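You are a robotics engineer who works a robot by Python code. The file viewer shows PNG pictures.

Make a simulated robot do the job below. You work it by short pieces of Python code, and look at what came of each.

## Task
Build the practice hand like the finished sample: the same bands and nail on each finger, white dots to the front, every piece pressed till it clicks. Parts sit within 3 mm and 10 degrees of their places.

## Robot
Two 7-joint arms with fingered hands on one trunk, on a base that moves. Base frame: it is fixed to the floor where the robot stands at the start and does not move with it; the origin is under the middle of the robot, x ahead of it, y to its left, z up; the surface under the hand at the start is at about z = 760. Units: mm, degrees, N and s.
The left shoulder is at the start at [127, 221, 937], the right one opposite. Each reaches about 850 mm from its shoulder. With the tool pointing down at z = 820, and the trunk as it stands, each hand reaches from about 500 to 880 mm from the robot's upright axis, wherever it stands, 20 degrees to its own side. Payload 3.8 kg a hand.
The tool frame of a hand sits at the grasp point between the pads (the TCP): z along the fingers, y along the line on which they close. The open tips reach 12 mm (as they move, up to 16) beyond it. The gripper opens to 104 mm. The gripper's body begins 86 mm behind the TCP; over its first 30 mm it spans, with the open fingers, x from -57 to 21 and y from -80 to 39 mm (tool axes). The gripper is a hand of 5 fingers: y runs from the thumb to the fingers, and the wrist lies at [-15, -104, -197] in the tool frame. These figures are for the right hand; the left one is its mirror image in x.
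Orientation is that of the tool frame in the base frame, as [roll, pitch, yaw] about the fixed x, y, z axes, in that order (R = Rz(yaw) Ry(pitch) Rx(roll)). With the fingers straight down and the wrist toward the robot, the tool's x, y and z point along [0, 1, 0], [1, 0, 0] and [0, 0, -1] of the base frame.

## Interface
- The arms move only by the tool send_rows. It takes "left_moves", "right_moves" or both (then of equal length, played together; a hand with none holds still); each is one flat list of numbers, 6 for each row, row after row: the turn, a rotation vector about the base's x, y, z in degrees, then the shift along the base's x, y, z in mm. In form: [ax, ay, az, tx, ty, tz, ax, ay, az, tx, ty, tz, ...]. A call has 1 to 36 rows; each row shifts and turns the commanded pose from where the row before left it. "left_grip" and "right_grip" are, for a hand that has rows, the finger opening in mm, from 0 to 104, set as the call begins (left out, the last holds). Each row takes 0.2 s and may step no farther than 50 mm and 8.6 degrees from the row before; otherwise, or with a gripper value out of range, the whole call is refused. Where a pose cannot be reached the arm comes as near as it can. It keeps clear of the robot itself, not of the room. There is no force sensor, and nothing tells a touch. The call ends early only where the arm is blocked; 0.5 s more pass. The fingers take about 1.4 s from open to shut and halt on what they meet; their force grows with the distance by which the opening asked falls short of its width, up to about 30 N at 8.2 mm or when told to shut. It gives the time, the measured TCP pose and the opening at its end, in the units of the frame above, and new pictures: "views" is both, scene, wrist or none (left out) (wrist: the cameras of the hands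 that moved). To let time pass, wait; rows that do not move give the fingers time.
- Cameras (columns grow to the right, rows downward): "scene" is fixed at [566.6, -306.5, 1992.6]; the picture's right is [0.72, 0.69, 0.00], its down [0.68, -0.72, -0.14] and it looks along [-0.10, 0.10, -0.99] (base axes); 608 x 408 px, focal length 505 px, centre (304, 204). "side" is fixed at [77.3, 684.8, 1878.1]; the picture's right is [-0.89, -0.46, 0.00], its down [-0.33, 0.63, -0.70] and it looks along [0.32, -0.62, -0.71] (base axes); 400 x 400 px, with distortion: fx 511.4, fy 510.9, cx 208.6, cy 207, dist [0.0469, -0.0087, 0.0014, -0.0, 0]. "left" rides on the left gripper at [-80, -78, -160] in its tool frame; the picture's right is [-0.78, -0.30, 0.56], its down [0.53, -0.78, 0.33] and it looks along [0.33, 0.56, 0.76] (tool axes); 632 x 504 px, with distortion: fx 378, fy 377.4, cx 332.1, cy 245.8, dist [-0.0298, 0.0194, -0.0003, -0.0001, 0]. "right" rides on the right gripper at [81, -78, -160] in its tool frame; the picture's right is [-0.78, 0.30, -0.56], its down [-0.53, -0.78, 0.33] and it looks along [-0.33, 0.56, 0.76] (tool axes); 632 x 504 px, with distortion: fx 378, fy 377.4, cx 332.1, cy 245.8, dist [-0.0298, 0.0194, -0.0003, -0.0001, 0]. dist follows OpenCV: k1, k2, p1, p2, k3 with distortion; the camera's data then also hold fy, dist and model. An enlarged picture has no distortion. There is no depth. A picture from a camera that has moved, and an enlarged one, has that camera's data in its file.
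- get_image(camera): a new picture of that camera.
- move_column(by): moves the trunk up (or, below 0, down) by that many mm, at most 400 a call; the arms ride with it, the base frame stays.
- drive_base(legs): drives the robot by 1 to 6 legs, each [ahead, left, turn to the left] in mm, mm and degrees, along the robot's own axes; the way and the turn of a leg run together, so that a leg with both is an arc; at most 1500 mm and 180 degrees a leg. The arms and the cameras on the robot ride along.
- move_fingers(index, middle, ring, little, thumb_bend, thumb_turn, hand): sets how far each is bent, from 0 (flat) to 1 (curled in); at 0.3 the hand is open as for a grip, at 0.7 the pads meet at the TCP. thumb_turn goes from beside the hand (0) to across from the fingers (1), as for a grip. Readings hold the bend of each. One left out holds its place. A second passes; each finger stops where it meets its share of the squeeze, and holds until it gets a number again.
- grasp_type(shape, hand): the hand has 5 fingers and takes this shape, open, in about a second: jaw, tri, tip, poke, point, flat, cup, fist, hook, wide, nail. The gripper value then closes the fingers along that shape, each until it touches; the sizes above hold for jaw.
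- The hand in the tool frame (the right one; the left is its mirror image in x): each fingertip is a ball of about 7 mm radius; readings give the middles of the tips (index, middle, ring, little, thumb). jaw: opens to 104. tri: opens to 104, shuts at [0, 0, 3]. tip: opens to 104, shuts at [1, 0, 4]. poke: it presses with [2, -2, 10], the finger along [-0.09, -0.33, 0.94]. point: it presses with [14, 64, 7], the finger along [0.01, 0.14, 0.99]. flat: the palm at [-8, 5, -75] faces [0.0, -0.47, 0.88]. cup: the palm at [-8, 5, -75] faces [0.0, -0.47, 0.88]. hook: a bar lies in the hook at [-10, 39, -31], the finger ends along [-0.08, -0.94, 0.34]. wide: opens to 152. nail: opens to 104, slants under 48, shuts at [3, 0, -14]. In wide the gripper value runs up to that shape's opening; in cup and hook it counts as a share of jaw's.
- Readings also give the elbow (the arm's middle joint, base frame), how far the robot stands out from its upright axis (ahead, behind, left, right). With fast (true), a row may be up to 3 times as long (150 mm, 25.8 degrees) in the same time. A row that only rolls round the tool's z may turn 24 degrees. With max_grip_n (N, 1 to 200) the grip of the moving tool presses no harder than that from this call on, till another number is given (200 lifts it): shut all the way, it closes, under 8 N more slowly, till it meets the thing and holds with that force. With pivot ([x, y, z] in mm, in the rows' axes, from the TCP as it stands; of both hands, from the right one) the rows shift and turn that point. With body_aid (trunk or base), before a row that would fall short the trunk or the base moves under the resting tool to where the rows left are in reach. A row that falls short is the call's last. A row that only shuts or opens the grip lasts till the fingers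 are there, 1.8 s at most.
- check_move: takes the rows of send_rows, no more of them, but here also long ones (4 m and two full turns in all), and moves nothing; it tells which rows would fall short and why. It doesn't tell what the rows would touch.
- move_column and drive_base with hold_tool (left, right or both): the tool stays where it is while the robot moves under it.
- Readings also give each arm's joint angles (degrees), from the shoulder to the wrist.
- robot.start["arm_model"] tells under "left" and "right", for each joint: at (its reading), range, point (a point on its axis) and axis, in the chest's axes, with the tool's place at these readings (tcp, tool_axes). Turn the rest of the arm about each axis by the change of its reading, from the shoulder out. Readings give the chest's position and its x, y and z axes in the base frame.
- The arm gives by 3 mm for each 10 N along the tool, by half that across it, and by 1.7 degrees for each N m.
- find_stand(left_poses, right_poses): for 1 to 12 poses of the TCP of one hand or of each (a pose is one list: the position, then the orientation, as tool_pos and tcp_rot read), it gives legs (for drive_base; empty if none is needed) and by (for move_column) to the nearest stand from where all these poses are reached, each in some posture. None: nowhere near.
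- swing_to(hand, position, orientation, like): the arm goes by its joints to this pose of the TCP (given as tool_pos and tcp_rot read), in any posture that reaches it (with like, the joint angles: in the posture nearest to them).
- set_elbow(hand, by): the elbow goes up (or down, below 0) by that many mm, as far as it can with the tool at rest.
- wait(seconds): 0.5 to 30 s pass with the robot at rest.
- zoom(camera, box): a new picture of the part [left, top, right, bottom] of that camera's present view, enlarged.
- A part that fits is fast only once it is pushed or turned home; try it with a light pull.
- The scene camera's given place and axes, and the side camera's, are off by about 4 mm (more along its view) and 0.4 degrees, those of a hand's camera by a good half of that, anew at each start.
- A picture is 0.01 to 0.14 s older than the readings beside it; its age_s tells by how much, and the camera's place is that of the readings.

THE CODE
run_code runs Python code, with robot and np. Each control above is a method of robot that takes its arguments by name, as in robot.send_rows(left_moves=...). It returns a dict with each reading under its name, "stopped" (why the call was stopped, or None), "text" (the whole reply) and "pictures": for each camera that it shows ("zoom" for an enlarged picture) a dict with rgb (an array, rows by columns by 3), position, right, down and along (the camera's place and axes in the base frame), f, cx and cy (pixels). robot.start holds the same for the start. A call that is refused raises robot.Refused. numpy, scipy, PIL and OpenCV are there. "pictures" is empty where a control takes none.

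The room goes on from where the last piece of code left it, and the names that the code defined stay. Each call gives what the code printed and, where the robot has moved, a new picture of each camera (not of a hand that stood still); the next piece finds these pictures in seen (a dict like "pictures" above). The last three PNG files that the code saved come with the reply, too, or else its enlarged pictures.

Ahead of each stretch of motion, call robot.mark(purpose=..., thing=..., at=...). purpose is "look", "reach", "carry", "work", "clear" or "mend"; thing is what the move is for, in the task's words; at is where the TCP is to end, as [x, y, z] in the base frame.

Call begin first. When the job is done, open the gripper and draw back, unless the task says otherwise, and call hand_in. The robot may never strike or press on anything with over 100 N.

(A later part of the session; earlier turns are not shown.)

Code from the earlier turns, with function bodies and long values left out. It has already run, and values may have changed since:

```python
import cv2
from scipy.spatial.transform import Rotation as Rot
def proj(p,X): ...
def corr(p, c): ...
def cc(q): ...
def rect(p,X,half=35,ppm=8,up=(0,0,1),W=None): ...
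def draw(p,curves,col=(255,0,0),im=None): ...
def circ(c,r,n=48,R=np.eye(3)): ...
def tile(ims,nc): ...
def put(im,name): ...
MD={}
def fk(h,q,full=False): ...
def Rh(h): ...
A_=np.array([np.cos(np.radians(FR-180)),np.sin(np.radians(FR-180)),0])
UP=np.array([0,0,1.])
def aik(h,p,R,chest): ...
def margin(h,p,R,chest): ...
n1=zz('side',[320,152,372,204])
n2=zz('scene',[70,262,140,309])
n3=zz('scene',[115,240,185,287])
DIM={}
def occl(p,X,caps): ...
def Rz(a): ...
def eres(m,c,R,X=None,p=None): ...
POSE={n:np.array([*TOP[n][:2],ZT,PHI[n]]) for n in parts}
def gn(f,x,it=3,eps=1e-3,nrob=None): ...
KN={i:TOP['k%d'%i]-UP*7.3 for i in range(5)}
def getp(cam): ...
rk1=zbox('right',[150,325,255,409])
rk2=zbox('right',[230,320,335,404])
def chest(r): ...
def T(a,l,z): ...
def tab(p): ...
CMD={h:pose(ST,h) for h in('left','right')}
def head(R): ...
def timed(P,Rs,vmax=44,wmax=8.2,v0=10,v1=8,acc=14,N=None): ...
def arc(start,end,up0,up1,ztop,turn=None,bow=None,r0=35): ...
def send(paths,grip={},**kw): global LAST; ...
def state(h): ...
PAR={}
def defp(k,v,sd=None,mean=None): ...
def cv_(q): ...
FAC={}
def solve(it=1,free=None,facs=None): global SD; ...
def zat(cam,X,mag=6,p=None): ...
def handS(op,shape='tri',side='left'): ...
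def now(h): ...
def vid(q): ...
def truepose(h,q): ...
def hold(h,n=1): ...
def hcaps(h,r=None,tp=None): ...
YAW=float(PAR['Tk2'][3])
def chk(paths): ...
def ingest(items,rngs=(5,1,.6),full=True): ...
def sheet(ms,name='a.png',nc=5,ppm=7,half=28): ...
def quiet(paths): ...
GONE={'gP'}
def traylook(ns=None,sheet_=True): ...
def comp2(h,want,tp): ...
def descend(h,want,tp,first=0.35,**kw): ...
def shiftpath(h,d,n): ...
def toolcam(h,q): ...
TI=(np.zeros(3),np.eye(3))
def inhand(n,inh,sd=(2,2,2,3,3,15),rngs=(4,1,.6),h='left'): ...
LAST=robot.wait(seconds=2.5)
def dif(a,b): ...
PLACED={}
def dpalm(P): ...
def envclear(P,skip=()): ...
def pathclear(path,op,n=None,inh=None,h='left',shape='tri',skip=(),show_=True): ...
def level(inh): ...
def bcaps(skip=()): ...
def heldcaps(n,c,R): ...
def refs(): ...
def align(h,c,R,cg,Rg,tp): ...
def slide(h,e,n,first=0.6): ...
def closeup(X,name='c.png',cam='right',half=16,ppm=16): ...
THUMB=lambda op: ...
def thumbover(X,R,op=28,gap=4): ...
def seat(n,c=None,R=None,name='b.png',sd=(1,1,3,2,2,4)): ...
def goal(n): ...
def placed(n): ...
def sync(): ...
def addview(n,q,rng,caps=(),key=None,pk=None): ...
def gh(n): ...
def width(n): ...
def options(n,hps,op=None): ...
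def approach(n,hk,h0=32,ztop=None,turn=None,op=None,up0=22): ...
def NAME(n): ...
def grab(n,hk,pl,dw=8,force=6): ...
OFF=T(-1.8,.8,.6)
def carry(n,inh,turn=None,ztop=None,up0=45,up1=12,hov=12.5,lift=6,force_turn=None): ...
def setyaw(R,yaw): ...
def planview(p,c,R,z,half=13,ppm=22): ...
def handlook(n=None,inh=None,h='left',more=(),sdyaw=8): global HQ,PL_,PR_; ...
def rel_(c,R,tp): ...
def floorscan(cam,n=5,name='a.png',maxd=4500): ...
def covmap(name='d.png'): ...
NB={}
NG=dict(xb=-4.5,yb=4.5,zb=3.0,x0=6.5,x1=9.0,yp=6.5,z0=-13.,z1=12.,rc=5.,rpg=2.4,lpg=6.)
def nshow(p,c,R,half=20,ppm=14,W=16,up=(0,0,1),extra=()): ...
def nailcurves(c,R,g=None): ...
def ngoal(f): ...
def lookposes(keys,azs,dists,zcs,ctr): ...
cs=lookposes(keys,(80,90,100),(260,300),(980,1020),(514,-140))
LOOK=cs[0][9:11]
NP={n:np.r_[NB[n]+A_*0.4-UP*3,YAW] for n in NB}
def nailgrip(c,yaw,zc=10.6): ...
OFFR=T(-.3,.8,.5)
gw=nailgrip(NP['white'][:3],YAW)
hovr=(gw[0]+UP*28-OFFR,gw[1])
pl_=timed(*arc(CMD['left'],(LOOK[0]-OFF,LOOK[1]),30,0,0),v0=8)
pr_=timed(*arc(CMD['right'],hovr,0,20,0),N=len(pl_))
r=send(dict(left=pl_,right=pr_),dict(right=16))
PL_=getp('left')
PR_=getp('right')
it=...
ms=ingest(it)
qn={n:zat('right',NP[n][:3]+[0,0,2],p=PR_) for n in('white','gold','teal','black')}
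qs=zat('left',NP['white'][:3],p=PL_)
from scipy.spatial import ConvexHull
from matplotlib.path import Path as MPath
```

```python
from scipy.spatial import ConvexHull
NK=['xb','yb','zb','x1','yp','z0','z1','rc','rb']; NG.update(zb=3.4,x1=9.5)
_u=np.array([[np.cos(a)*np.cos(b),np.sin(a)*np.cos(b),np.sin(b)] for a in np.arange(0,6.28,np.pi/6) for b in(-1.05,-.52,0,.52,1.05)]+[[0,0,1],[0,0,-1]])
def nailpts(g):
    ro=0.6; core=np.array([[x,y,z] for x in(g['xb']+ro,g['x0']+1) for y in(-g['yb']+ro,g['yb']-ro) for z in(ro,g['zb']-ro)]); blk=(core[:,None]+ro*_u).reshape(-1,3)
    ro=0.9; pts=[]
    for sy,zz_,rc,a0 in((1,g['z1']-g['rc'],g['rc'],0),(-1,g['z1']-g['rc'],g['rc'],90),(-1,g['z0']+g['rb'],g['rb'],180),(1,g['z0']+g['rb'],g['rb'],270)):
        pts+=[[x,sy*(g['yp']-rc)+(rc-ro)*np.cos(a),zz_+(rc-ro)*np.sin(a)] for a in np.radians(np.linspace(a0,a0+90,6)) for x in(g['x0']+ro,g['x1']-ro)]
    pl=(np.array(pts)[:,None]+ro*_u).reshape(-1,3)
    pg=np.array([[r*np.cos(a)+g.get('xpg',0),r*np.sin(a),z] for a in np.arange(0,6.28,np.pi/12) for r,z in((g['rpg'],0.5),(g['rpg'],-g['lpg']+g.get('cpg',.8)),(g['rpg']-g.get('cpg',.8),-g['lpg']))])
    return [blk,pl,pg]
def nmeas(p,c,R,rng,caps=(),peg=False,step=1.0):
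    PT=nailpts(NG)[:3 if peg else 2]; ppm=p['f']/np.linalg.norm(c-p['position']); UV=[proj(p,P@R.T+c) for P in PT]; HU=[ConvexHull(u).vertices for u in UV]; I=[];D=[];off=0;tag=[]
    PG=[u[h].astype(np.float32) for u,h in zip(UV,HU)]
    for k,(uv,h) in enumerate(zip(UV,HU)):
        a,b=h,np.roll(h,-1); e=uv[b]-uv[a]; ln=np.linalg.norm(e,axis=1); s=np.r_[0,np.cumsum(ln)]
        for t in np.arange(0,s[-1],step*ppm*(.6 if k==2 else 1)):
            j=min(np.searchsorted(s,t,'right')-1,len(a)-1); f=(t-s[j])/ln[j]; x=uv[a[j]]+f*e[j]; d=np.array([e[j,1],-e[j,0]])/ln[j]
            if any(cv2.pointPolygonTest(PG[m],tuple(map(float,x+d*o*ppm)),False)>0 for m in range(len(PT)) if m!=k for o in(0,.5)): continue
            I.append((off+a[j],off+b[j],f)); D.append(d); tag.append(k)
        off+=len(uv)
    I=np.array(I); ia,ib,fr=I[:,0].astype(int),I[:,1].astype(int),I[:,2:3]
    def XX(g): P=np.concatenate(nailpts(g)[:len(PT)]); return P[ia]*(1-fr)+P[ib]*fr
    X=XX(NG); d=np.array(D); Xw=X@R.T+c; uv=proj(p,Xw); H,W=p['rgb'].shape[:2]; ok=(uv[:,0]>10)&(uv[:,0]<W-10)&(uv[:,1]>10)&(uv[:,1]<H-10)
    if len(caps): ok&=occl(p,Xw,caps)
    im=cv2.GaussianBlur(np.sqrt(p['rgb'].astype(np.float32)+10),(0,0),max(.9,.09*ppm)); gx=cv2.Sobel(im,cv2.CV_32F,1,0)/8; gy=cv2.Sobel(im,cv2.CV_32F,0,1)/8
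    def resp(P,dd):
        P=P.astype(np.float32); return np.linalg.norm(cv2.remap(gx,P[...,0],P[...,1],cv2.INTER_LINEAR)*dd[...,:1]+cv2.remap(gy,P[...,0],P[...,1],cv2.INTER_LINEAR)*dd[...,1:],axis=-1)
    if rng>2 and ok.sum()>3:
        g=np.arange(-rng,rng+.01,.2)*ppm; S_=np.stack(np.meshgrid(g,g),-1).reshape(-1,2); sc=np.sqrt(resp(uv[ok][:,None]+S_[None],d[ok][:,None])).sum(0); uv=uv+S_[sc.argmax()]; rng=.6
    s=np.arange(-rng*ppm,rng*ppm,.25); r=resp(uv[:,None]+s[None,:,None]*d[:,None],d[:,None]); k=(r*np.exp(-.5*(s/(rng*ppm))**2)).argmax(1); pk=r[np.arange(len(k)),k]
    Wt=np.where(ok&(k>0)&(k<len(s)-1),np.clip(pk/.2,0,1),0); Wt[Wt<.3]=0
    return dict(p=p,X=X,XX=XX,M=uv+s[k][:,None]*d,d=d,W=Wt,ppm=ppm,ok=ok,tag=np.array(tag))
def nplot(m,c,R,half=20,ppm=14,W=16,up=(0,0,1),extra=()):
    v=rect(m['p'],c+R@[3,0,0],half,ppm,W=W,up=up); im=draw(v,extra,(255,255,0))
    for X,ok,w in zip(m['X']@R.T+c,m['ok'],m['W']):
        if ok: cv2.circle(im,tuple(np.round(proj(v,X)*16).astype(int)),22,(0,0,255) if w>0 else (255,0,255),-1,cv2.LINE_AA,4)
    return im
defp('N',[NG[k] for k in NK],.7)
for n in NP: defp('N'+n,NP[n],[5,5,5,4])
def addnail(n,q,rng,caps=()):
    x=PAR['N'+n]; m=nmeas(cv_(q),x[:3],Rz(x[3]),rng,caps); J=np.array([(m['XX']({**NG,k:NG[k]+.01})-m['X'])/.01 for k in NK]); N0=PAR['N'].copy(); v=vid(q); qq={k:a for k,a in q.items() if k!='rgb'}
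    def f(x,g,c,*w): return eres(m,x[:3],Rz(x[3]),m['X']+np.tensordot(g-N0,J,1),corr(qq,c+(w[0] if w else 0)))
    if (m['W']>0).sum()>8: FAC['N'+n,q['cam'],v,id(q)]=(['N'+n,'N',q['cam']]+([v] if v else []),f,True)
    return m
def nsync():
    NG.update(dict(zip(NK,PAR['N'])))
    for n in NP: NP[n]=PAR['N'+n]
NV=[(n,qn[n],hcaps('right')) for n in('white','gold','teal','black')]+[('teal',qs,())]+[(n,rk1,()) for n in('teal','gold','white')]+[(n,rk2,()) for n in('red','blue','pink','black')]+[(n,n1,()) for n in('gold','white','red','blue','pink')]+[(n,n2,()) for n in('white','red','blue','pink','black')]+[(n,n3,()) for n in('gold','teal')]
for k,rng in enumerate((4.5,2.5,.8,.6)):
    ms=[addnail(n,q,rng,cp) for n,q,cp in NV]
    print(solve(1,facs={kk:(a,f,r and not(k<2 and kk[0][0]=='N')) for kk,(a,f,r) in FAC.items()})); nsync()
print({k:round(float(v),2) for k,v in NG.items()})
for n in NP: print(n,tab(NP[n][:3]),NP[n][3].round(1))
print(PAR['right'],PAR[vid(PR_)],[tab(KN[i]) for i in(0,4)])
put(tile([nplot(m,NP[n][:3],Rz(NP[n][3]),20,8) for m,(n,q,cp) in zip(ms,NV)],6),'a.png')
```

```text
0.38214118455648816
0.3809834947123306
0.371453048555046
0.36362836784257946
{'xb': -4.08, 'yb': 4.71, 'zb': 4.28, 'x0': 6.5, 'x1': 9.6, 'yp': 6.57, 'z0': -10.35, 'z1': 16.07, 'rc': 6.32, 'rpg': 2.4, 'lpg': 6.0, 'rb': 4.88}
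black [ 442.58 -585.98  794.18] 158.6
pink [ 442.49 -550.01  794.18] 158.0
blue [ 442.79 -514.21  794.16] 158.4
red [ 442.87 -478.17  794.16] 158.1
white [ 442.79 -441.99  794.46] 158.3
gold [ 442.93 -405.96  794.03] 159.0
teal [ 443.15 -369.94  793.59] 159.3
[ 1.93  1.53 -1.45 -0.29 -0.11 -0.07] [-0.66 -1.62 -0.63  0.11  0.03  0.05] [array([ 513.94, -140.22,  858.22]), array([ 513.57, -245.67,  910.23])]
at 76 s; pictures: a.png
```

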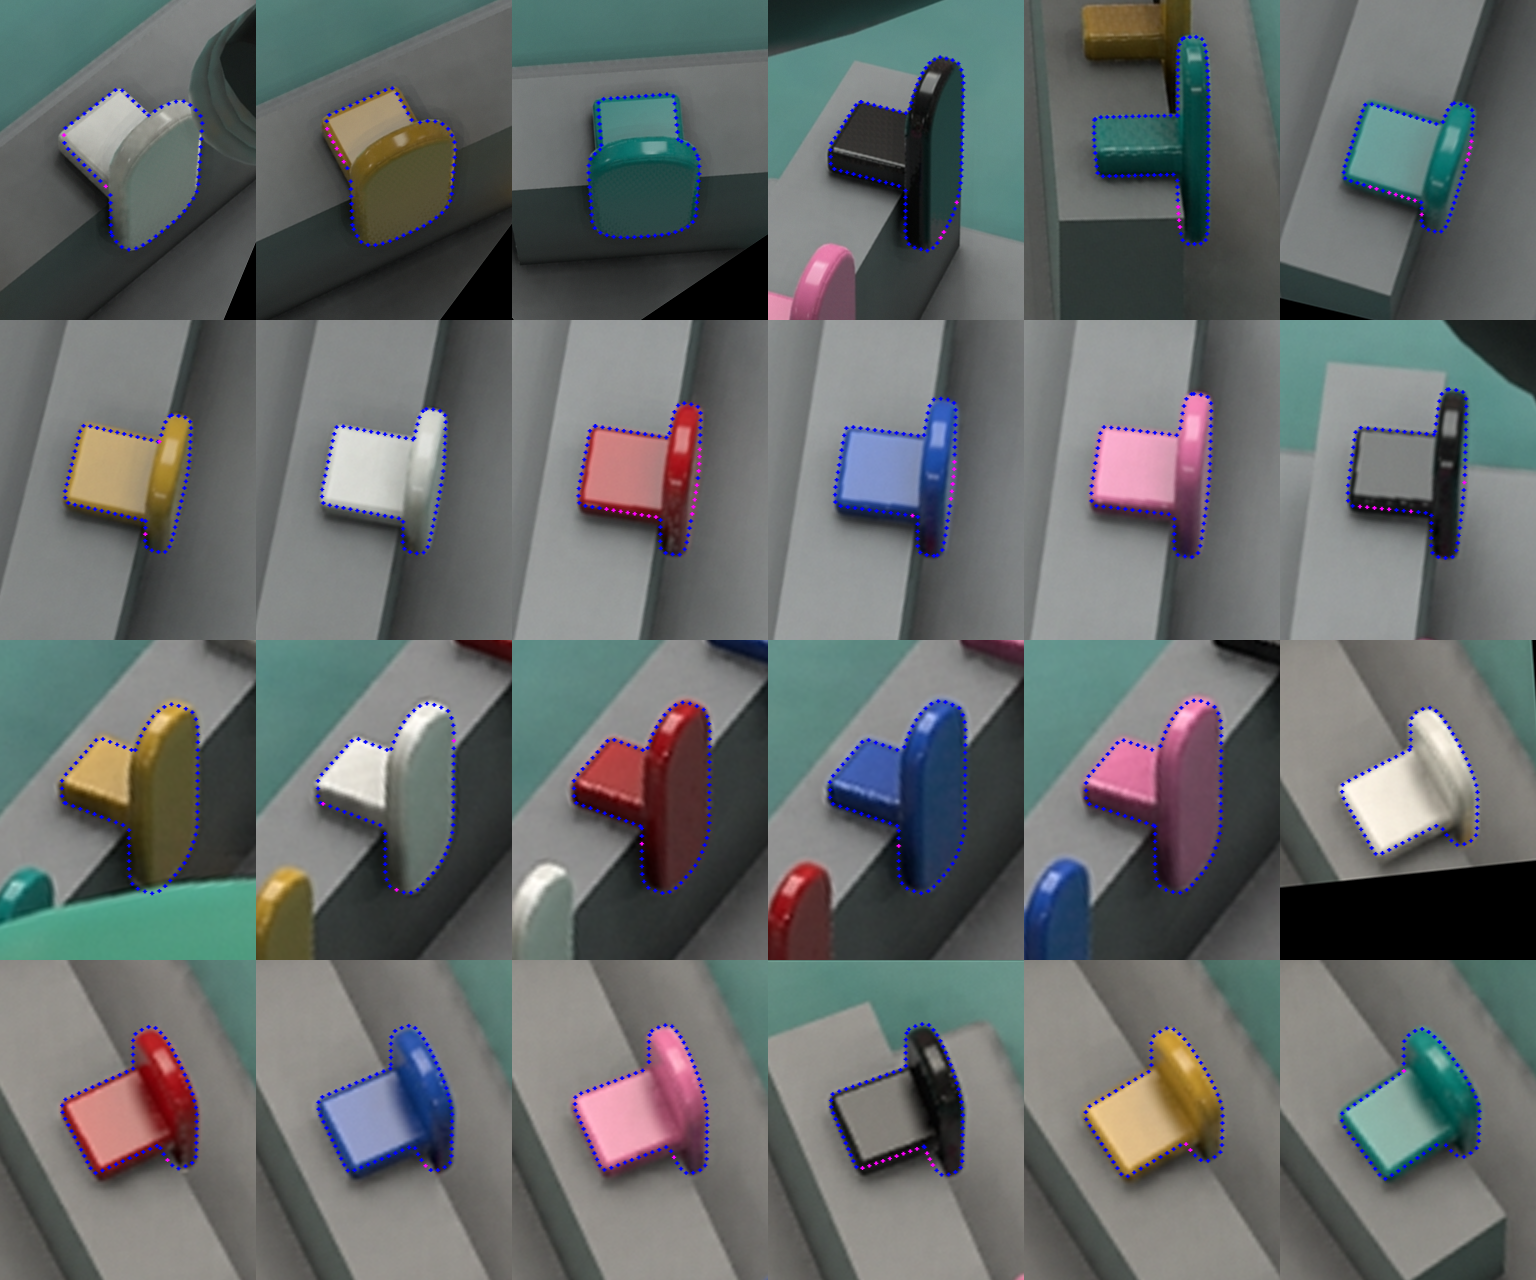

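```python
def nailgrip(c,yaw,zc=11.7):
    R=Rh(yaw-180); return c+Rz(yaw)@[8.05,0,zc+3.3]+R@[0,0.6,0],R
gw=nailgrip(NP['white'][:3],NP['white'][3]); tp=truepose('right',PR_); print('true-cmd',tab(tp[0]-CMD['right'][0]))
r=send(dict(right=descend('right',gw,tp,v0=7,v1=4,acc=5)))
def nfit(pics,c,R,rngs=(3,.8,.6),sd=(2,2,2,4,4,5),caps=(),peg=False):
    c0,R0_=np.array(c,float),R; x=np.zeros(6)
    def P(x): return c0+R0_@x[:3],R0_@Rot.from_rotvec(np.radians([x[3],x[4],0])).as_matrix()@Rz(x[5])
    for rng in rngs:
        ms=[nmeas(p,*P(x),rng,caps,peg) for p in pics]
        def f(x): return np.r_[np.concatenate([eres(m,*P(x)) for m in ms])*(0.25 if rng>2 else 0.6),x/np.array(sd)]
        x,r,s=gn(f,x,2,nrob=6)
    return *P(x),x,s,ms
def ninhand(inh,sd=(2,2,.5,.3,.3,1),rngs=(3,.8,.6),peg=False):
    p,R=now('right'); q=zat('right',p+R@(inh[0]+inh[1]@[4,0,3])); pc=toolcam('right',q); c,R,x,s,ms=nfit([pc],inh[0],inh[1],rngs,sd,hcaps('right',tp=TI),peg)
    f=np.array(LAST['right_fingertips'])[[0,4]]; bs=[]
    for t_ in f:
        d=t_-pc['position']; d/=np.linalg.norm(d); u=np.cross(d,[0,0,1]); u/=np.linalg.norm(u); bs.append(circ(t_,6.6,R=np.c_[u,np.cross(d,u),d]))
    print('nail in hand: origin',c,'axis',R@UP,'plate pt',c+R@[8.05,0,11.7],'change',x,'tips',f.tolist()); return (c,R),nplot(ms[0],c,R,24,12,22,(0,0,-1),bs)
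i0=(gw[1].T@(NP['white'][:3]-gw[0]),gw[1].T@Rz(NP['white'][3])); i1,im=ninhand(i0)
PL_=getp('left'); q=zat('left',NP['white'][:3]+UP*8,p=PL_); put(tile([im,rect(cv_(q),NP['white'][:3]+UP*8,24,12,W=24)['rgb']],2),'a.png')
```

```text
true-cmd [-1.53 -0.37  2.49]
right t 77.3 tab [ 435.07 -442.69  815.1 ] head -0.8 err [-1.8  -1.2   8.14] rot [-0.17  0.19  0.18] open 16.4 q [-68. 146.  12.  97. -42. -13. 164.] chest z 1254.2
nail in hand: origin [ 2.52  6.06 16.52] axis [ 0.01 -0.01 -1.  ] plate pt [ 2.63 -2.15  4.93] change [ 1.39 -2.52 -1.52  0.58  0.77  0.06] tips [[0.0, 14.4, 3.6], [0.3, -16.5, 2.7]]
at 77 s; pictures: scene, right, side, a.png
```

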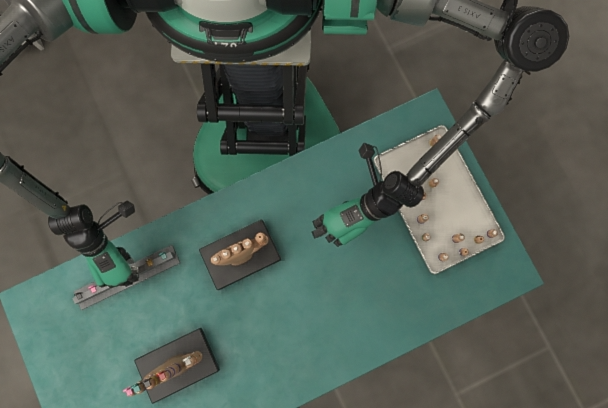

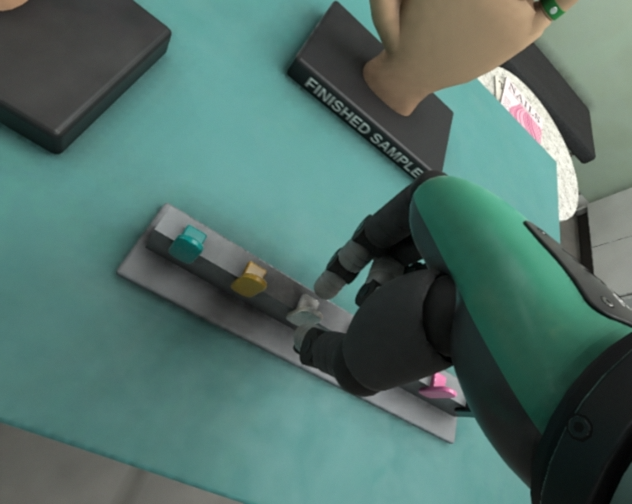

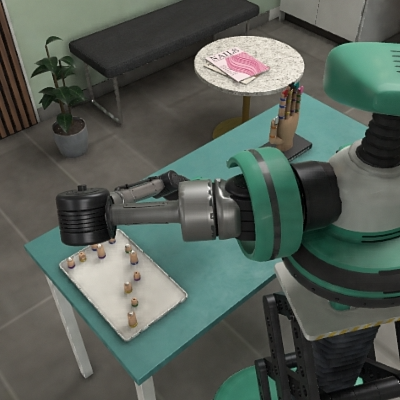

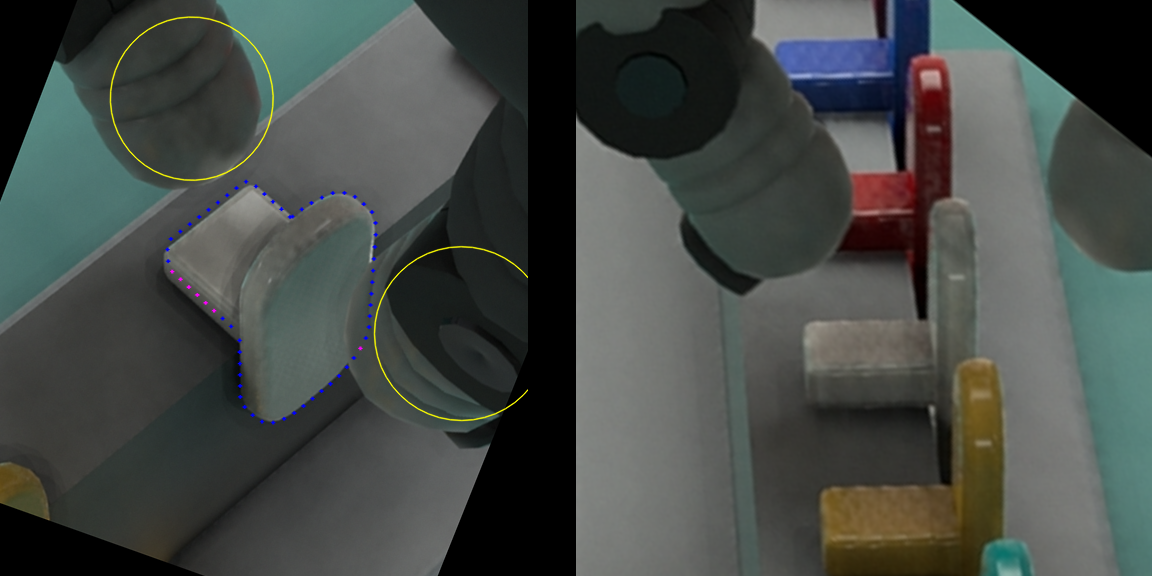

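```python
print(LAST['text'][-300:]); CHS=chest(LAST)
def postures(h,P_,thr=3,step=2):
    Q,E,Ec=aik(h,*P_,CHS); m=margin(h,*P_,CHS)
    for b in range(4):
        for i in range(0,72,step):
            if m[b,i]>thr: print(b,i*5,Q[b,i].round(),'elbow',tab(E[i]).round(),'m',m[b,i].round())
print(tab(np.array(LAST['right_elbow']))); postures('right',gw,0)
print('thumb'); postures('right',nailgrip(ngoal('o'),YAW),12); print('middle'); postures('right',nailgrip(ngoal('y')+UP*15,YAW),12)
```

```text
rn about the tool's z of: [0.0, 0.0]
trunk travel left (down, up): [-321.0, 136.0]
robot x, y, heading: [120.6, -28.7, -47.7]
stands out: [539.0, 358.0, 570.0, 452.0]
chest position: [107.5, -20.9, 1254.2]
chest axes: [[0.6679, -0.7427, -0.0477], [0.7435, 0.6687, -0.0002], [0.0321, -0.0353, 0.9989]]
[ 181.   -449.86 1306.4 ]
0 0 [  7.   8.   9.  96.  29. -71. -36.] elbow [  67. -262.  967.] m 23.0
0 10 [  9.   1.  15.  96.  23. -74. -42.] elbow [  90. -234.  965.] m 11.0
0 140 [  99.  -22.  143.   96.  -45.  -55. -130.] elbow [ 331. -244. 1259.] m 1.0
0 240 [ 100.   52. -144.   96.   29.  -11.   73.] elbow [ 114. -481. 1253.] m 3.0
0 250 [  91.   58. -131.   96.   47.  -15.   48.] elbow [  88. -485. 1228.] m 16.0
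0 260 [  78.   62. -113.   96.   54.  -21.   33.] elbow [  65. -484. 1199.] m 34.0
0 270 [ 61.  64. -92.  96.  56. -26.  23.] elbow [  45. -478. 1169.] m 48.0
0 280 [ 44.  62. -70.  96.  56. -32.  15.] elbow [  29. -466. 1139.] m 48.0
0 290 [ 30.  59. -52.  96.  54. -38.   8.] elbow [  17. -451. 1108.] m 48.0
0 300 [ 20.  53. -38.  96.  52. -44.   1.] elbow [  10. -430. 1078.] m 48.0
0 310 [ 14.  46. -27.  96.  49. -49.  -5.] elbow [   8. -407. 1051.] m 48.0
0 320 [ 10.  39. -18.  96.  46. -54. -11.] elbow [  11. -380. 1026.] m 48.0
0 330 [  8.  32. -10.  96.  42. -59. -17.] elbow [  18. -351. 1004.] m 41.0
0 340 [  7.  24.  -3.  96.  38. -64. -23.] elbow [  30. -321.  987.] m 36.0
0 350 [  7.  16.   3.  96.  34. -68. -29.] elbow [  47. -291.  975.] m 32.0
1 0 [   7.    8.    9.   96. -151.   71.  144.] elbow [  67. -262.  967.] m 13.0
1 10 [   9.    1.   15.   96. -157.   74.  138.] elbow [  90. -234.  965.] m 7.0
1 140 [ 99. -22. 143.  96. 135.  55.  50.] elbow [ 331. -244. 1259.] m 1.0
1 240 [ 100.   52. -144.   96. -151.   11. -107.] elbow [ 114. -481. 1253.] m 3.0
1 250 [  91.   58. -131.   96. -133.   15. -132.] elbow [  88. -485. 1228.] m 16.0
1 260 [  78.   62. -113.   96. -126.   21. -147.] elbow [  65. -484. 1199.] m 25.0
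1 270 [  61.   64.  -92.   96. -124.   26. -157.] elbow [  45. -478. 1169.] m 15.0
1 280 [  44.   62.  -70.   96. -124.   32. -165.] elbow [  29. -466. 1139.] m 7.0
1 320 [  10.   39.  -18.   96. -134.   54.  169.] elbow [  11. -380. 1026.] m 3.0
1 330 [   8.   32.  -10.   96. -138.   59.  163.] elbow [  18. -351. 1004.] m 9.0
1 340 [   7.   24.   -3.   96. -142.   64.  157.] elbow [  30. -321.  987.] m 15.0
1 350 [   7.   16.    3.   96. -146.   68.  151.] elbow [  47. -291.  975.] m 18.0
thumb
0 220 [ 114.   15. -130.  116.   46.  -45.   98.] elbow [ 260. -371. 1339.] m 17.0
0 230 [ 107.   21. -123.  116.   46.  -50.   91.] elbow [ 252. -394. 1304.] m 24.0
0 240 [  98.   25. -115.  116.   44.  -56.   84.] elbow [ 241. -411. 1266.] m 28.0
0 250 [  89.   28. -107.  116.   41.  -61.   77.] elbow [ 229. -420. 1226.] m 28.0
0 260 [ 79.  30. -97. 116.  38. -67.  70.] elbow [ 216. -422. 1186.] m 28.0
0 270 [ 69.  30. -87. 116.  35. -71.  63.] elbow [ 203. -417. 1145.] m 28.0
0 280 [ 59.  29. -78. 116.  31. -76.  56.] elbow [ 189. -404. 1107.] m 28.0
0 290 [ 49.  27. -69. 116.  26. -80.  49.] elbow [ 175. -385. 1072.] m 28.0
0 300 [ 40.  23. -60. 116.  22. -83.  41.] elbow [ 162. -359. 1040.] m 28.0
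0 310 [ 32.  18. -53. 116.  16. -85.  34.] elbow [ 150. -328. 1013.] m 28.0
0 320 [ 25.  12. -46. 116.  11. -87.  26.] elbow [ 139. -292.  993.] m 21.0
1 220 [ 114.   15. -130.  116. -134.   45.  -82.] elbow [ 260. -371. 1339.] m 17.0
1 230 [ 107.   21. -123.  116. -134.   50.  -89.] elbow [ 252. -394. 1304.] m 24.0
1 240 [  98.   25. -115.  116. -136.   56.  -96.] elbow [ 241. -411. 1266.] m 28.0
1 250 [  89.   28. -107.  116. -139.   61. -103.] elbow [ 229. -420. 1226.] m 25.0
1 260 [  79.   30.  -97.  116. -142.   67. -110.] elbow [ 216. -422. 1186.] m 22.0
1 270 [  69.   30.  -87.  116. -145.   71. -117.] elbow [ 203. -417. 1145.] m 19.0
1 280 [  59.   29.  -78.  116. -149.   76. -124.] elbow [ 189. -404. 1107.] m 15.0
middle
0 220 [ 136.   25. -134.  120.   73.  -36.   77.] elbow [ 184. -385. 1426.] m 13.0
0 230 [ 128.   30. -126.  120.   70.  -44.   73.] elbow [ 183. -412. 1392.] m 21.0
0 240 [ 119.   35. -117.  120.   67.  -51.   69.] elbow [ 182. -433. 1353.] m 24.0
0 250 [ 109.   38. -106.  120.   64.  -59.   65.] elbow [ 181. -447. 1312.] m 24.0
0 260 [ 97.  40. -95. 120.  60. -66.  61.] elbow [ 181. -454. 1268.] m 24.0
0 270 [ 85.  40. -83. 120.  56. -73.  56.] elbow [ 181. -453. 1224.] m 24.0
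0 280 [ 74.  38. -71. 120.  52. -80.  51.] elbow [ 181. -444. 1181.] m 24.0
0 290 [ 64.  34. -61. 120.  47. -86.  46.] elbow [ 181. -428. 1140.] m 24.0
0 300 [ 55.  29. -52. 120.  41. -92.  40.] elbow [ 182. -406. 1102.] m 23.0
0 310 [ 47.  23. -45. 120.  35. -97.  33.] elbow [ 183. -377. 1069.] m 18.0
0 320 [  41.   16.  -38.  120.   28. -101.   26.] elbow [ 184. -342. 1042.] m 14.0
1 220 [ 136.   25. -134.  120. -107.   36. -103.] elbow [ 184. -385. 1426.] m 13.0
1 230 [ 128.   30. -126.  120. -110.   44. -107.] elbow [ 183. -412. 1392.] m 21.0
1 240 [ 119.   35. -117.  120. -113.   51. -111.] elbow [ 182. -433. 1353.] m 24.0
1 250 [ 109.   38. -106.  120. -116.   59. -115.] elbow [ 181. -447. 1312.] m 24.0
1 260 [  97.   40.  -95.  120. -120.   66. -119.] elbow [ 181. -454. 1268.] m 24.0
1 270 [  85.   40.  -83.  120. -124.   73. -124.] elbow [ 181. -453. 1224.] m 24.0
1 280 [  74.   38.  -71.  120. -128.   80. -129.] elbow [ 181. -444. 1181.] m 24.0
1 290 [  64.   34.  -61.  120. -133.   86. -134.] elbow [ 181. -428. 1140.] m 24.0
1 300 [  55.   29.  -52.  120. -139.   92. -140.] elbow [ 182. -406. 1102.] m 23.0
1 310 [  47.   23.  -45.  120. -145.   97. -147.] elbow [ 183. -377. 1069.] m 18.0
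at 77 s; pictures: none, as the robot has not moved
```

```python
def fkw(h,q): p,R=fk(h,q); return CHS[0]+CHS[1]@p,CHS[1]@R
def nearest(h,P_,qref,minm=0):
    Q,E,Ec=aik(h,*P_,CHS); m=np.minimum(Q-MD[h]['lo'],MD[h]['hi']-Q).min(-1).ravel(); Q=Q.reshape(-1,7); d=np.linalg.norm(Q-qref,axis=1)+1e3*(m<minm); return Q[d.argmin()]
def swingsim(h,q0,q1,n=11):
    S_=handS(16,'tip',h); out=[]
    for t in np.linspace(0,1,n):
        p,R=fkw(h,q0+(q1-q0)*t); P=S_[:,:3]@R.T+p; out.append([*tab(p),P[:,2].min(),np.degrees(np.arccos(-R[2,2])),head(R)])
    return np.array(out)
qn_=np.array(LAST['right_joint angles'])
for dz,dz2 in((60,60),(100,100),(150,100)):
    P0_=(CMD['right'][0]+UP*dz,CMD['right'][1]); P1=(gw[0]+UP*dz2,gw[1]); q0=nearest('right',P0_,qn_,2)
    for qr in([78,62,-113,96,54,-21,33],[44,62,-70,96,56,-32,15],[78,62,-113,96,-126,21,-147],[10,39,-18,96,-134,54,169],[10,39,-18,96,46,-54,-11]):
        q1=nearest('right',P1,qr,8); o=swingsim('right',q0,q1); print(dz,q0.round(),q1.round(),'a',o[:,0].min().round(),o[:,0].max().round(),'l',o[:,1].min().round(),o[:,1].max().round(),'z',o[:,3].min().round(),o[:,2].max().round(),'tilt',o[:,4].max().round())
```

```text
60 [-58. 141.  12. 103. -20.  -7. 139.] [  80.   68. -106.  104.   62.  -29.   25.] a 240.0 437.0 l -699.0 -442.0 z 848.0 971.0 tilt 18.0
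60 [-58. 141.  12. 103. -20.  -7. 139.] [ 47.  67. -67. 104.  60. -39.  15.] a 278.0 437.0 l -688.0 -442.0 z 856.0 965.0 tilt 21.0
60 [-58. 141.  12. 103. -20.  -7. 139.] [  80.   68. -106.  104. -118.   29. -155.] a 280.0 437.0 l -689.0 -442.0 z 858.0 974.0 tilt 76.0
60 [-58. 141.  12. 103. -20.  -7. 139.] [   9.   29.   -4.  104. -139.   70.  164.] a 322.0 437.0 l -537.0 -442.0 z 854.0 920.0 tilt 3.0
60 [-58. 141.  12. 103. -20.  -7. 139.] [ 11.  41. -13. 104.  47. -63.  -8.] a 299.0 437.0 l -692.0 -442.0 z 850.0 963.0 tilt 29.0
100 [-49. 145.   7. 107. -38.  -6. 162.] [  89.   70. -110.  108.   67.  -33.   23.] a 257.0 437.0 l -697.0 -442.0 z 890.0 1020.0 tilt 21.0
100 [-49. 145.   7. 107. -38.  -6. 162.] [ 50.  70. -66. 108.  63. -43.  15.] a 303.0 437.0 l -686.0 -442.0 z 899.0 1013.0 tilt 25.0
100 [-49. 145.   7. 107. -38.  -6. 162.] [  89.   70. -110.  108. -113.   33. -157.] a 277.0 437.0 l -686.0 -442.0 z 896.0 1009.0 tilt 77.0
100 [-49. 145.   7. 107. -38.  -6. 162.] [  11.   25.    1.  108. -141.   79.  163.] a 338.0 437.0 l -529.0 -442.0 z 894.0 945.0 tilt 2.0
100 [-49. 145.   7. 107. -38.  -6. 162.] [ 14.  46. -15. 108.  51. -65.  -3.] a 337.0 447.0 l -680.0 -442.0 z 895.0 1016.0 tilt 32.0
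150 [-40. 141.   7. 111.  82.  -3.  41.] [  89.   70. -110.  108.   67.  -33.   23.] a 277.0 437.0 l -630.0 -442.0 z 897.0 1010.0 tilt 9.0
150 [-40. 141.   7. 111.  82.  -3.  41.] [ 50.  70. -66. 108.  63. -43.  15.] a 306.0 437.0 l -608.0 -442.0 z 902.0 996.0 tilt 8.0
150 [-40. 141.   7. 111.  82.  -3.  41.] [  89.   70. -110.  108. -113.   33. -157.] a 344.0 437.0 l -642.0 -419.0 z 906.0 1054.0 tilt 89.0
150 [-40. 141.   7. 111.  82.  -3.  41.] [  11.   25.    1.  108. -141.   79.  163.] a 388.0 455.0 l -457.0 -421.0 z 906.0 1059.0 tilt 35.0
150 [-40. 141.   7. 111.  82.  -3.  41.] [ 14.  46. -15. 108.  51. -65.  -3.] a 341.0 437.0 l -579.0 -442.0 z 901.0 980.0 tilt 9.0
at 77 s; pictures: none, as the robot has not moved
```

```python
robot.mark(purpose='mend',thing='white nail (arm posture at its joint ends)',at=[float(x) for x in gw[0]+UP*80])
path=shiftpath('right',UP*85,4); print(quiet(dict(right=path)).split('\n')[0])
r=send(dict(right=path))
def swing(h,P_,like):
    global LAST
    r=robot.swing_to(hand=h,position=[float(x) for x in P_[0]],orientation=[float(x) for x in Rot.from_matrix(P_[1]).as_euler('xyz',degrees=True)],like=[float(x) for x in like]); LAST=r; CMD[h]=P_
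    if r['stopped']: print('STOPPED',r['stopped'])
    state(h); return r
r=swing('right',(gw[0]+UP*80,gw[1]),[50,68,-67,106,61,-41,15]); print(r['text'][-200:])
```

```text
every row is in reach
right t 78.6 tab [ 434.02 -441.91  898.7 ] head -0.9 err [-2.84 -0.42  6.74] rot [-0.17  0.09  0.08] open 16.4 q [-50. 143.   8. 107. -23.  -6. 146.] chest z 1249.3
right t 82.1 tab [ 435.76 -442.54  888.3 ] head -1.1 err [ 0.42 -0.68 -1.16] rot [-0.3  -0.09 -0.07] open 16.4 q [ 48.  69. -64. 106.  61. -42.  14.] chest z 1248.9
ng: [120.6, -28.7, -47.7]
stands out: [538.0, 358.0, 571.0, 556.0]
chest position: [107.6, -20.1, 1248.9]
chest axes: [[0.6679, -0.7426, -0.0502], [0.7435, 0.6687, -0.0001], [0.0336, -0.0372, 0.9987]]
at 82 s; pictures: scene, right, side
```

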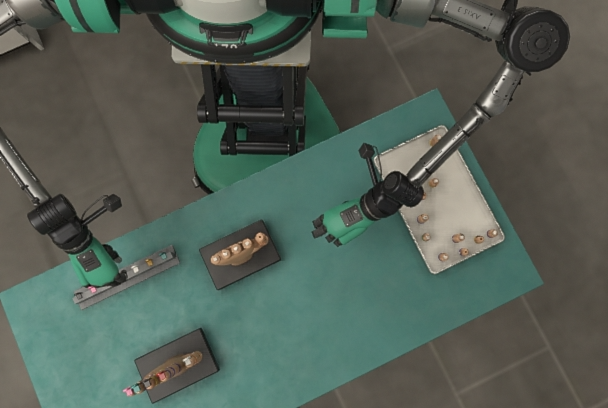

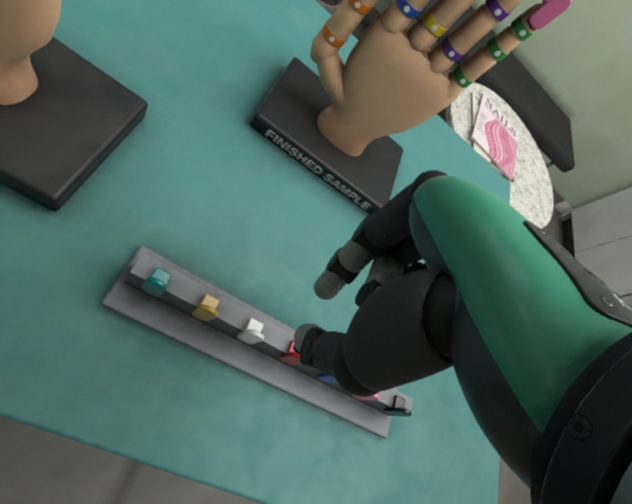

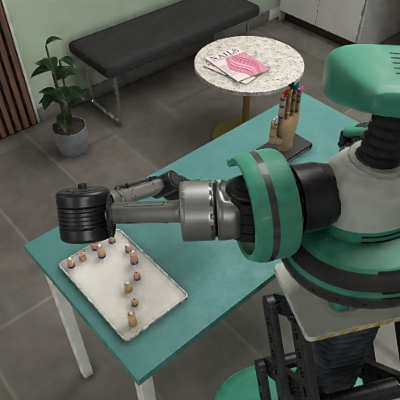

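```python
def racklook(ns=None,name='b.png'):
    global PR_
    PR_=getp('right'); hc=hcaps('right',tp=now('right')); it=[(n,zat('right',NP[n][:3]+[0,0,2],p=PR_)) for n in (ns or NP) if n not in GONE]
    it=[(n,q) for n,q in it if q is not None and occl(cv_(q),NP[n][None,:3]+[0,0,2],hc)[0]]; v=vid(PR_)
    for k,rng in enumerate((4.5,.9,.6)):
        ms=[addnail(n,q,rng,hc) for n,q in it]
        if k==0: solve(2,free={v},facs={kk:(a,f,False) for kk,(a,f,r) in FAC.items() if v in a})
        else: solve(1)
        nsync()
    put(tile([nplot(m,NP[n][:3],Rz(NP[n][3]),20,8) for m,(n,q) in zip(ms,it)],6),name); tp=truepose('right',PR_); print(v,PAR[v],'true-cmd',tab(tp[0]-CMD['right'][0])); return tp
def nailgrip(c,yaw,zc=11.7):
    R=Rh(yaw-180); return c+Rz(yaw)@[8.05,0,zc]-R@[1.0,-0.1,3.4],R
tp=racklook(); gw=nailgrip(NP['white'][:3],NP['white'][3])
path=descend('right',gw,tp,v0=10,v1=4,acc=8); assert chk(dict(right=path))
robot.mark(purpose='reach',thing='white nail',at=[float(x) for x in gw[0]])
r=send(dict(right=path))
i0=(gw[1].T@(NP['white'][:3]-gw[0]),gw[1].T@Rz(NP['white'][3])); i1,im=ninhand(i0)
PL_=getp('left'); q=zat('left',NP['white'][:3]+UP*8,p=PL_); put(tile([im,rect(cv_(q),NP['white'][:3]+UP*8,24,12,W=24)['rgb']],2),'a.png')
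```

```text
Vright[ 207.  -462.4 1048.9] [ 0.45 -0.66  0.12  0.02  0.14  0.08] true-cmd [-0.85 -0.37  1.22]
right t 83.7 tab [ 437.4  -442.35  808.4 ] head -1.0 err [ 1.78  0.14 -0.05] rot [-0.26  0.08  0.16] open 16.4 q [ 42.  62. -67.  96.  56. -34.  13.] chest z 1248.9
nail in hand: origin [ 0.6   6.96 15.09] axis [-0.  0. -1.] plate pt [ 0.71 -1.07  3.38] change [ 0.99  0.4   0.01 -0.11 -0.11 -0.97] tips [[0.0, 14.4, 3.6], [0.3, -16.5, 2.7]]
at 84 s; pictures: scene, right, side, b.png, a.png
```

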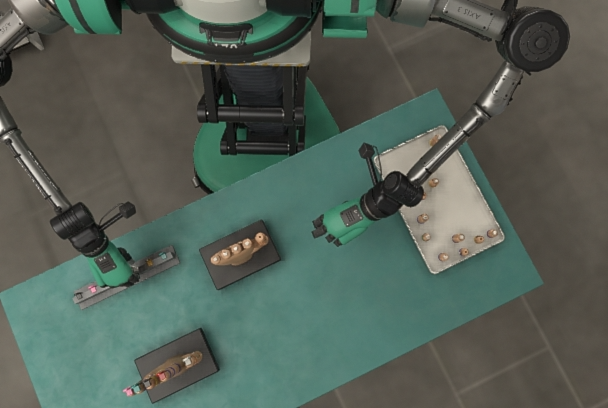

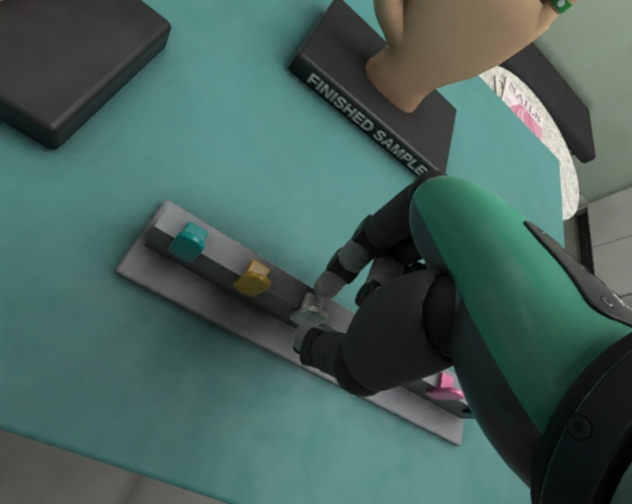

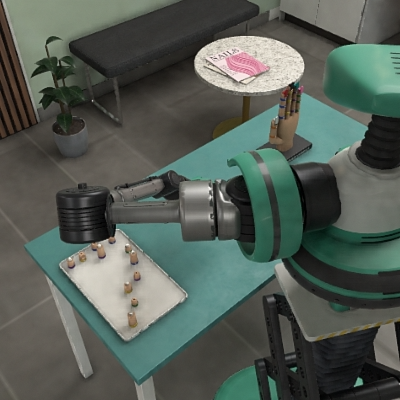

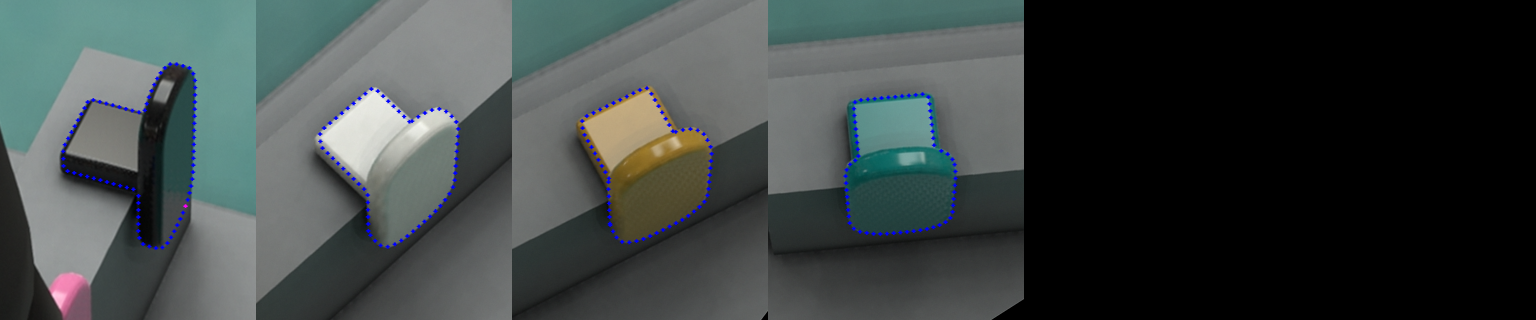

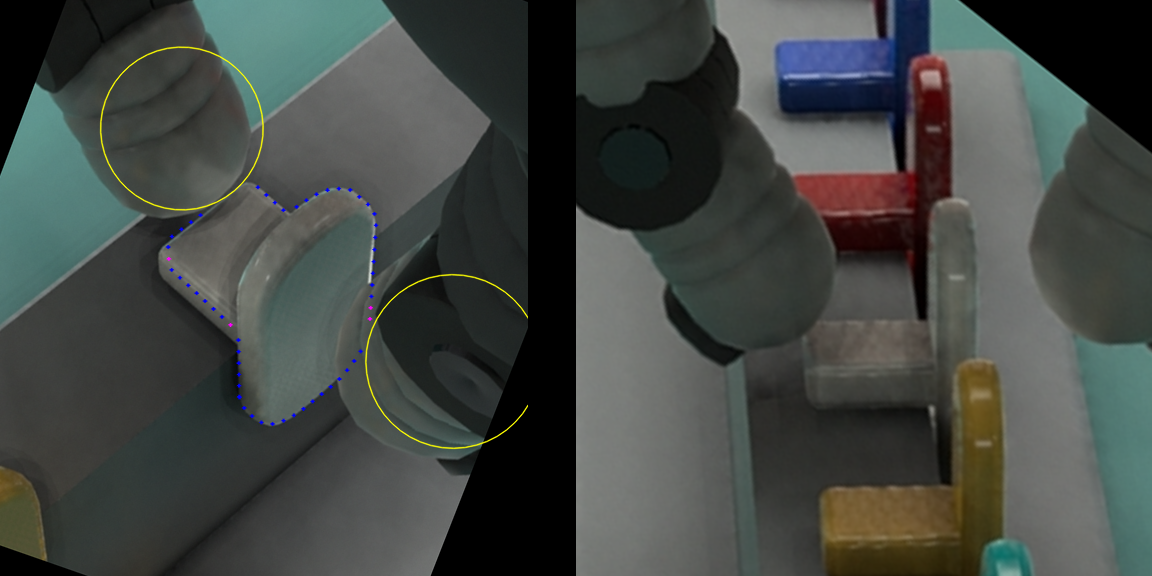

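```python
import inspect, time
names=[k for k,v in globals().items() if callable(v) and getattr(v,'__module__',None) in (None,'__main__','builtins') and hasattr(v,'__code__')]
import dis, types
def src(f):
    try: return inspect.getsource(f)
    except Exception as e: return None
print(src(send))
```

```text
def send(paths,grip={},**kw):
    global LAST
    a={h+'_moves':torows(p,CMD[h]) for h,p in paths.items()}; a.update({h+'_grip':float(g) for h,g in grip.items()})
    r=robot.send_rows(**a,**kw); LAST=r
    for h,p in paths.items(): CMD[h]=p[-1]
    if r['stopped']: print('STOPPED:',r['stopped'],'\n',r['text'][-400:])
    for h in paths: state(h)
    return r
at 84 s; pictures: none, as the robot has not moved
```

```python
print(list(NP.keys()), NG, GONE, PLACED)
print(LAST['text'][:1500])
w=[k for k in NP if 'wh' in k or k=='W' or 'white' in k]
print(w,{k:tab(v[:3]).round(1) for k,v in NP.items()})
```

```text
['black', 'pink', 'blue', 'red', 'white', 'gold', 'teal'] {'xb': np.float64(-4.054017688367034), 'yb': np.float64(4.687151606247818), 'zb': np.float64(4.380849675761883), 'x0': 6.5, 'x1': np.float64(9.60833506081679), 'yp': np.float64(6.581921865147049), 'z0': np.float64(-10.439177515859528), 'z1': np.float64(16.100193040737327), 'rc': np.float64(6.285567599047158), 'rpg': 2.4, 'lpg': 6.0, 'rb': np.float64(5.051514898735874)} {'oT', 'gP', 'oP'} {'oP': True, 'oT': True}
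clock: 83.7
left_tool_pos: [517.6, -184.2, 875.5]
left_tcp_rot: [169.9, 0.0, -20.5]
left_opening: 24.2
left_shape: tri
left_bend: [0.6, 0.6, 0.95, 0.96, 0.61, 1.0]
left_fingertips: [[-7.9, 19.5, 3.2], [9.0, 20.1, 3.7], [24.6, -7.5, -55.5], [35.8, -8.3, -62.0], [0.3, -20.7, 3.2]]
left_joint angles: [83.2, 77.8, -114.7, 116.4, 113.2, -20.2, -53.1]
left_elbow: [560.9, 222.6, 1223.5]
right_tool_pos: [252.8, -568.4, 808.4]
right_tcp_rot: [-179.7, 0.0, 68.3]
right_opening: 16.4
right_shape: tip
right_bend: [0.64, 0.93, 0.95, 0.96, 0.64, 1.0]
right_fingertips: [[0.0, 14.4, 3.6], [-8.7, -3.4, -46.6], [-24.2, -6.9, -56.2], [-36.6, -7.8, -62.2], [0.3, -16.5, 2.7]]
right_joint angles: [42.1, 62.0, -67.0, 96.3, 56.3, -33.9, 13.1]
right_elbow: [-136.6, -445.2, 1128.7]
right joints allow a turn about the tool's z of: [180.0, -150.0]
trunk travel left (down, up): [-321.0, 136.0]
robot x, y, heading: [120.6, -28.7, -47.7]
stands out: [540.0, 358.0, 571.0, 538.0]
chest position: [107.4, -20.1, 1248.9]
chest axes: [[0.6679, -0.7426, -0.05], [0.7435, 0.6687, 0.0], [0.0335, -0.0372, 0.9987]]
['white'] {'black': array([ 442.5, -586. ,  794.3]), 'pink': array([ 442.4, -550. ,  794.3]), 'blue': array([ 442.7, -514.2,  794.3]), 'red': array([ 442.8, -478.2,  794.3]), 'white': array([ 442.7, -442. ,  794.6]), 'gold': array([ 442.9, -406. ,  794.1]), 'teal': array([ 443.1, -370. ,  793.6])}
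at 84 s; pictures: none, as the robot has not moved
```

```python
i1b,im=ninhand(i1); put(im,'a.png')
X=NP['white'][:3]+[0,0,8]
q=zat('left',X); v=rect(cv_(q),X,25,12,W=30); put(v['rgb'],'b.png')
p=getp('right'); put(p['rgb'],'c.png')
print(i1)
```

```text
nail in hand: origin [ 0.6   6.93 15.08] axis [-0.  0. -1.] plate pt [ 0.72 -1.07  3.35] change [ 0.02 -0.    0.02 -0.04 -0.08 -0.11] tips [[0.0, 14.4, 3.6], [0.3, -16.5, 2.7]]
(array([ 0.6 ,  6.96, 15.09]), array([[ 0.02, -1.  , -0.  ],
       [-1.  , -0.02,  0.  ],
       [-0.  ,  0.  , -1.  ]]))
at 84 s; pictures: a.png, b.png, c.png
```

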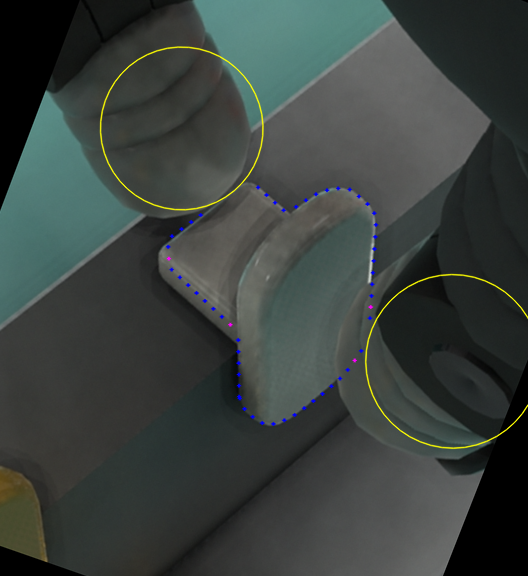

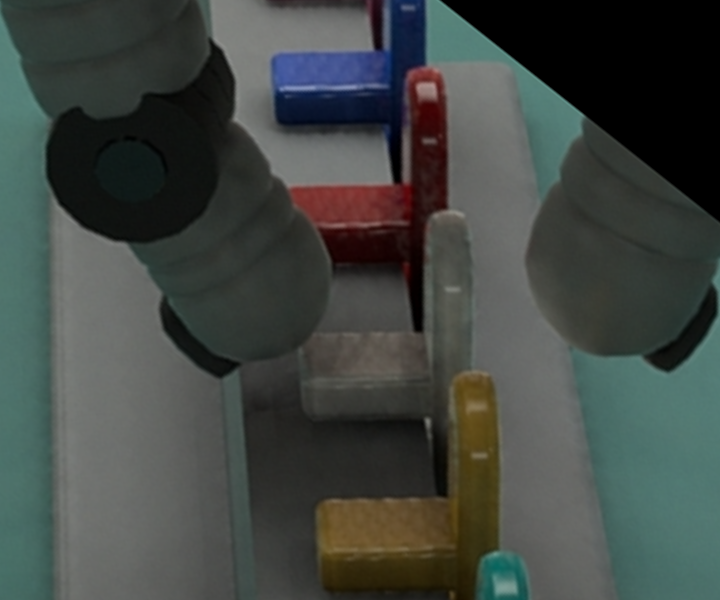

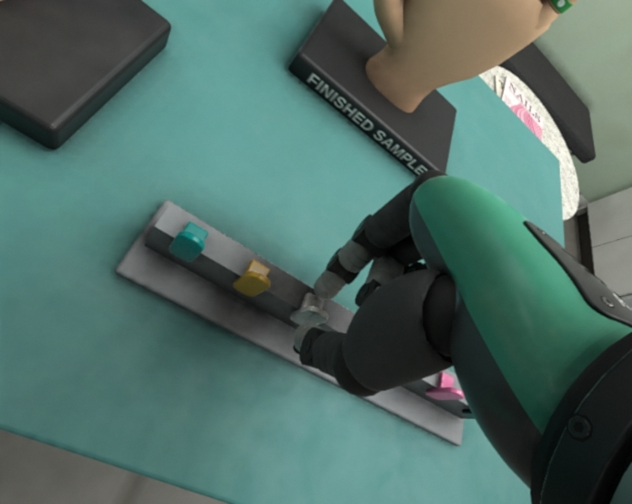

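```python
robot.mark(purpose='reach',thing='white nail',at=[float(x) for x in CMD['right'][0]+T(-1.4,0,1.7)])
r=send(dict(right=shiftpath('right',T(-1.4,0.4,1.7),3)),dict(right=8),max_grip_n=5)
i1c,im=ninhand((i1b[0]+np.array([-.4,1.4,1.7]),i1b[1]),sd=(1,1,.5,.3,.3,1)); put(im,'a.png')
X=NP['white'][:3]+[0,0,8]
q=zat('left',X); v=rect(cv_(q),X,25,12,W=30); put(v['rgb'],'b.png')
```

```text
right t 85.6 tab [ 433.6  -441.64  808.9 ] head -1.0 err [-0.62  0.44 -1.25] rot [-0.26  0.08  0.16] open 10.1 q [ 42.  62. -67.  97.  56. -34.  13.] chest z 1248.9
nail in hand: origin [ 0.87  9.23 16.71] axis [-0.  0. -1.] plate pt [0.92 1.23 4.98] change [-0.88 -0.69  0.06  0.14 -0.09  0.71] tips [[1.4, 8.6, 3.7], [0.3, -7.1, 1.2]]
at 86 s; pictures: scene, right, side, a.png, b.png
```

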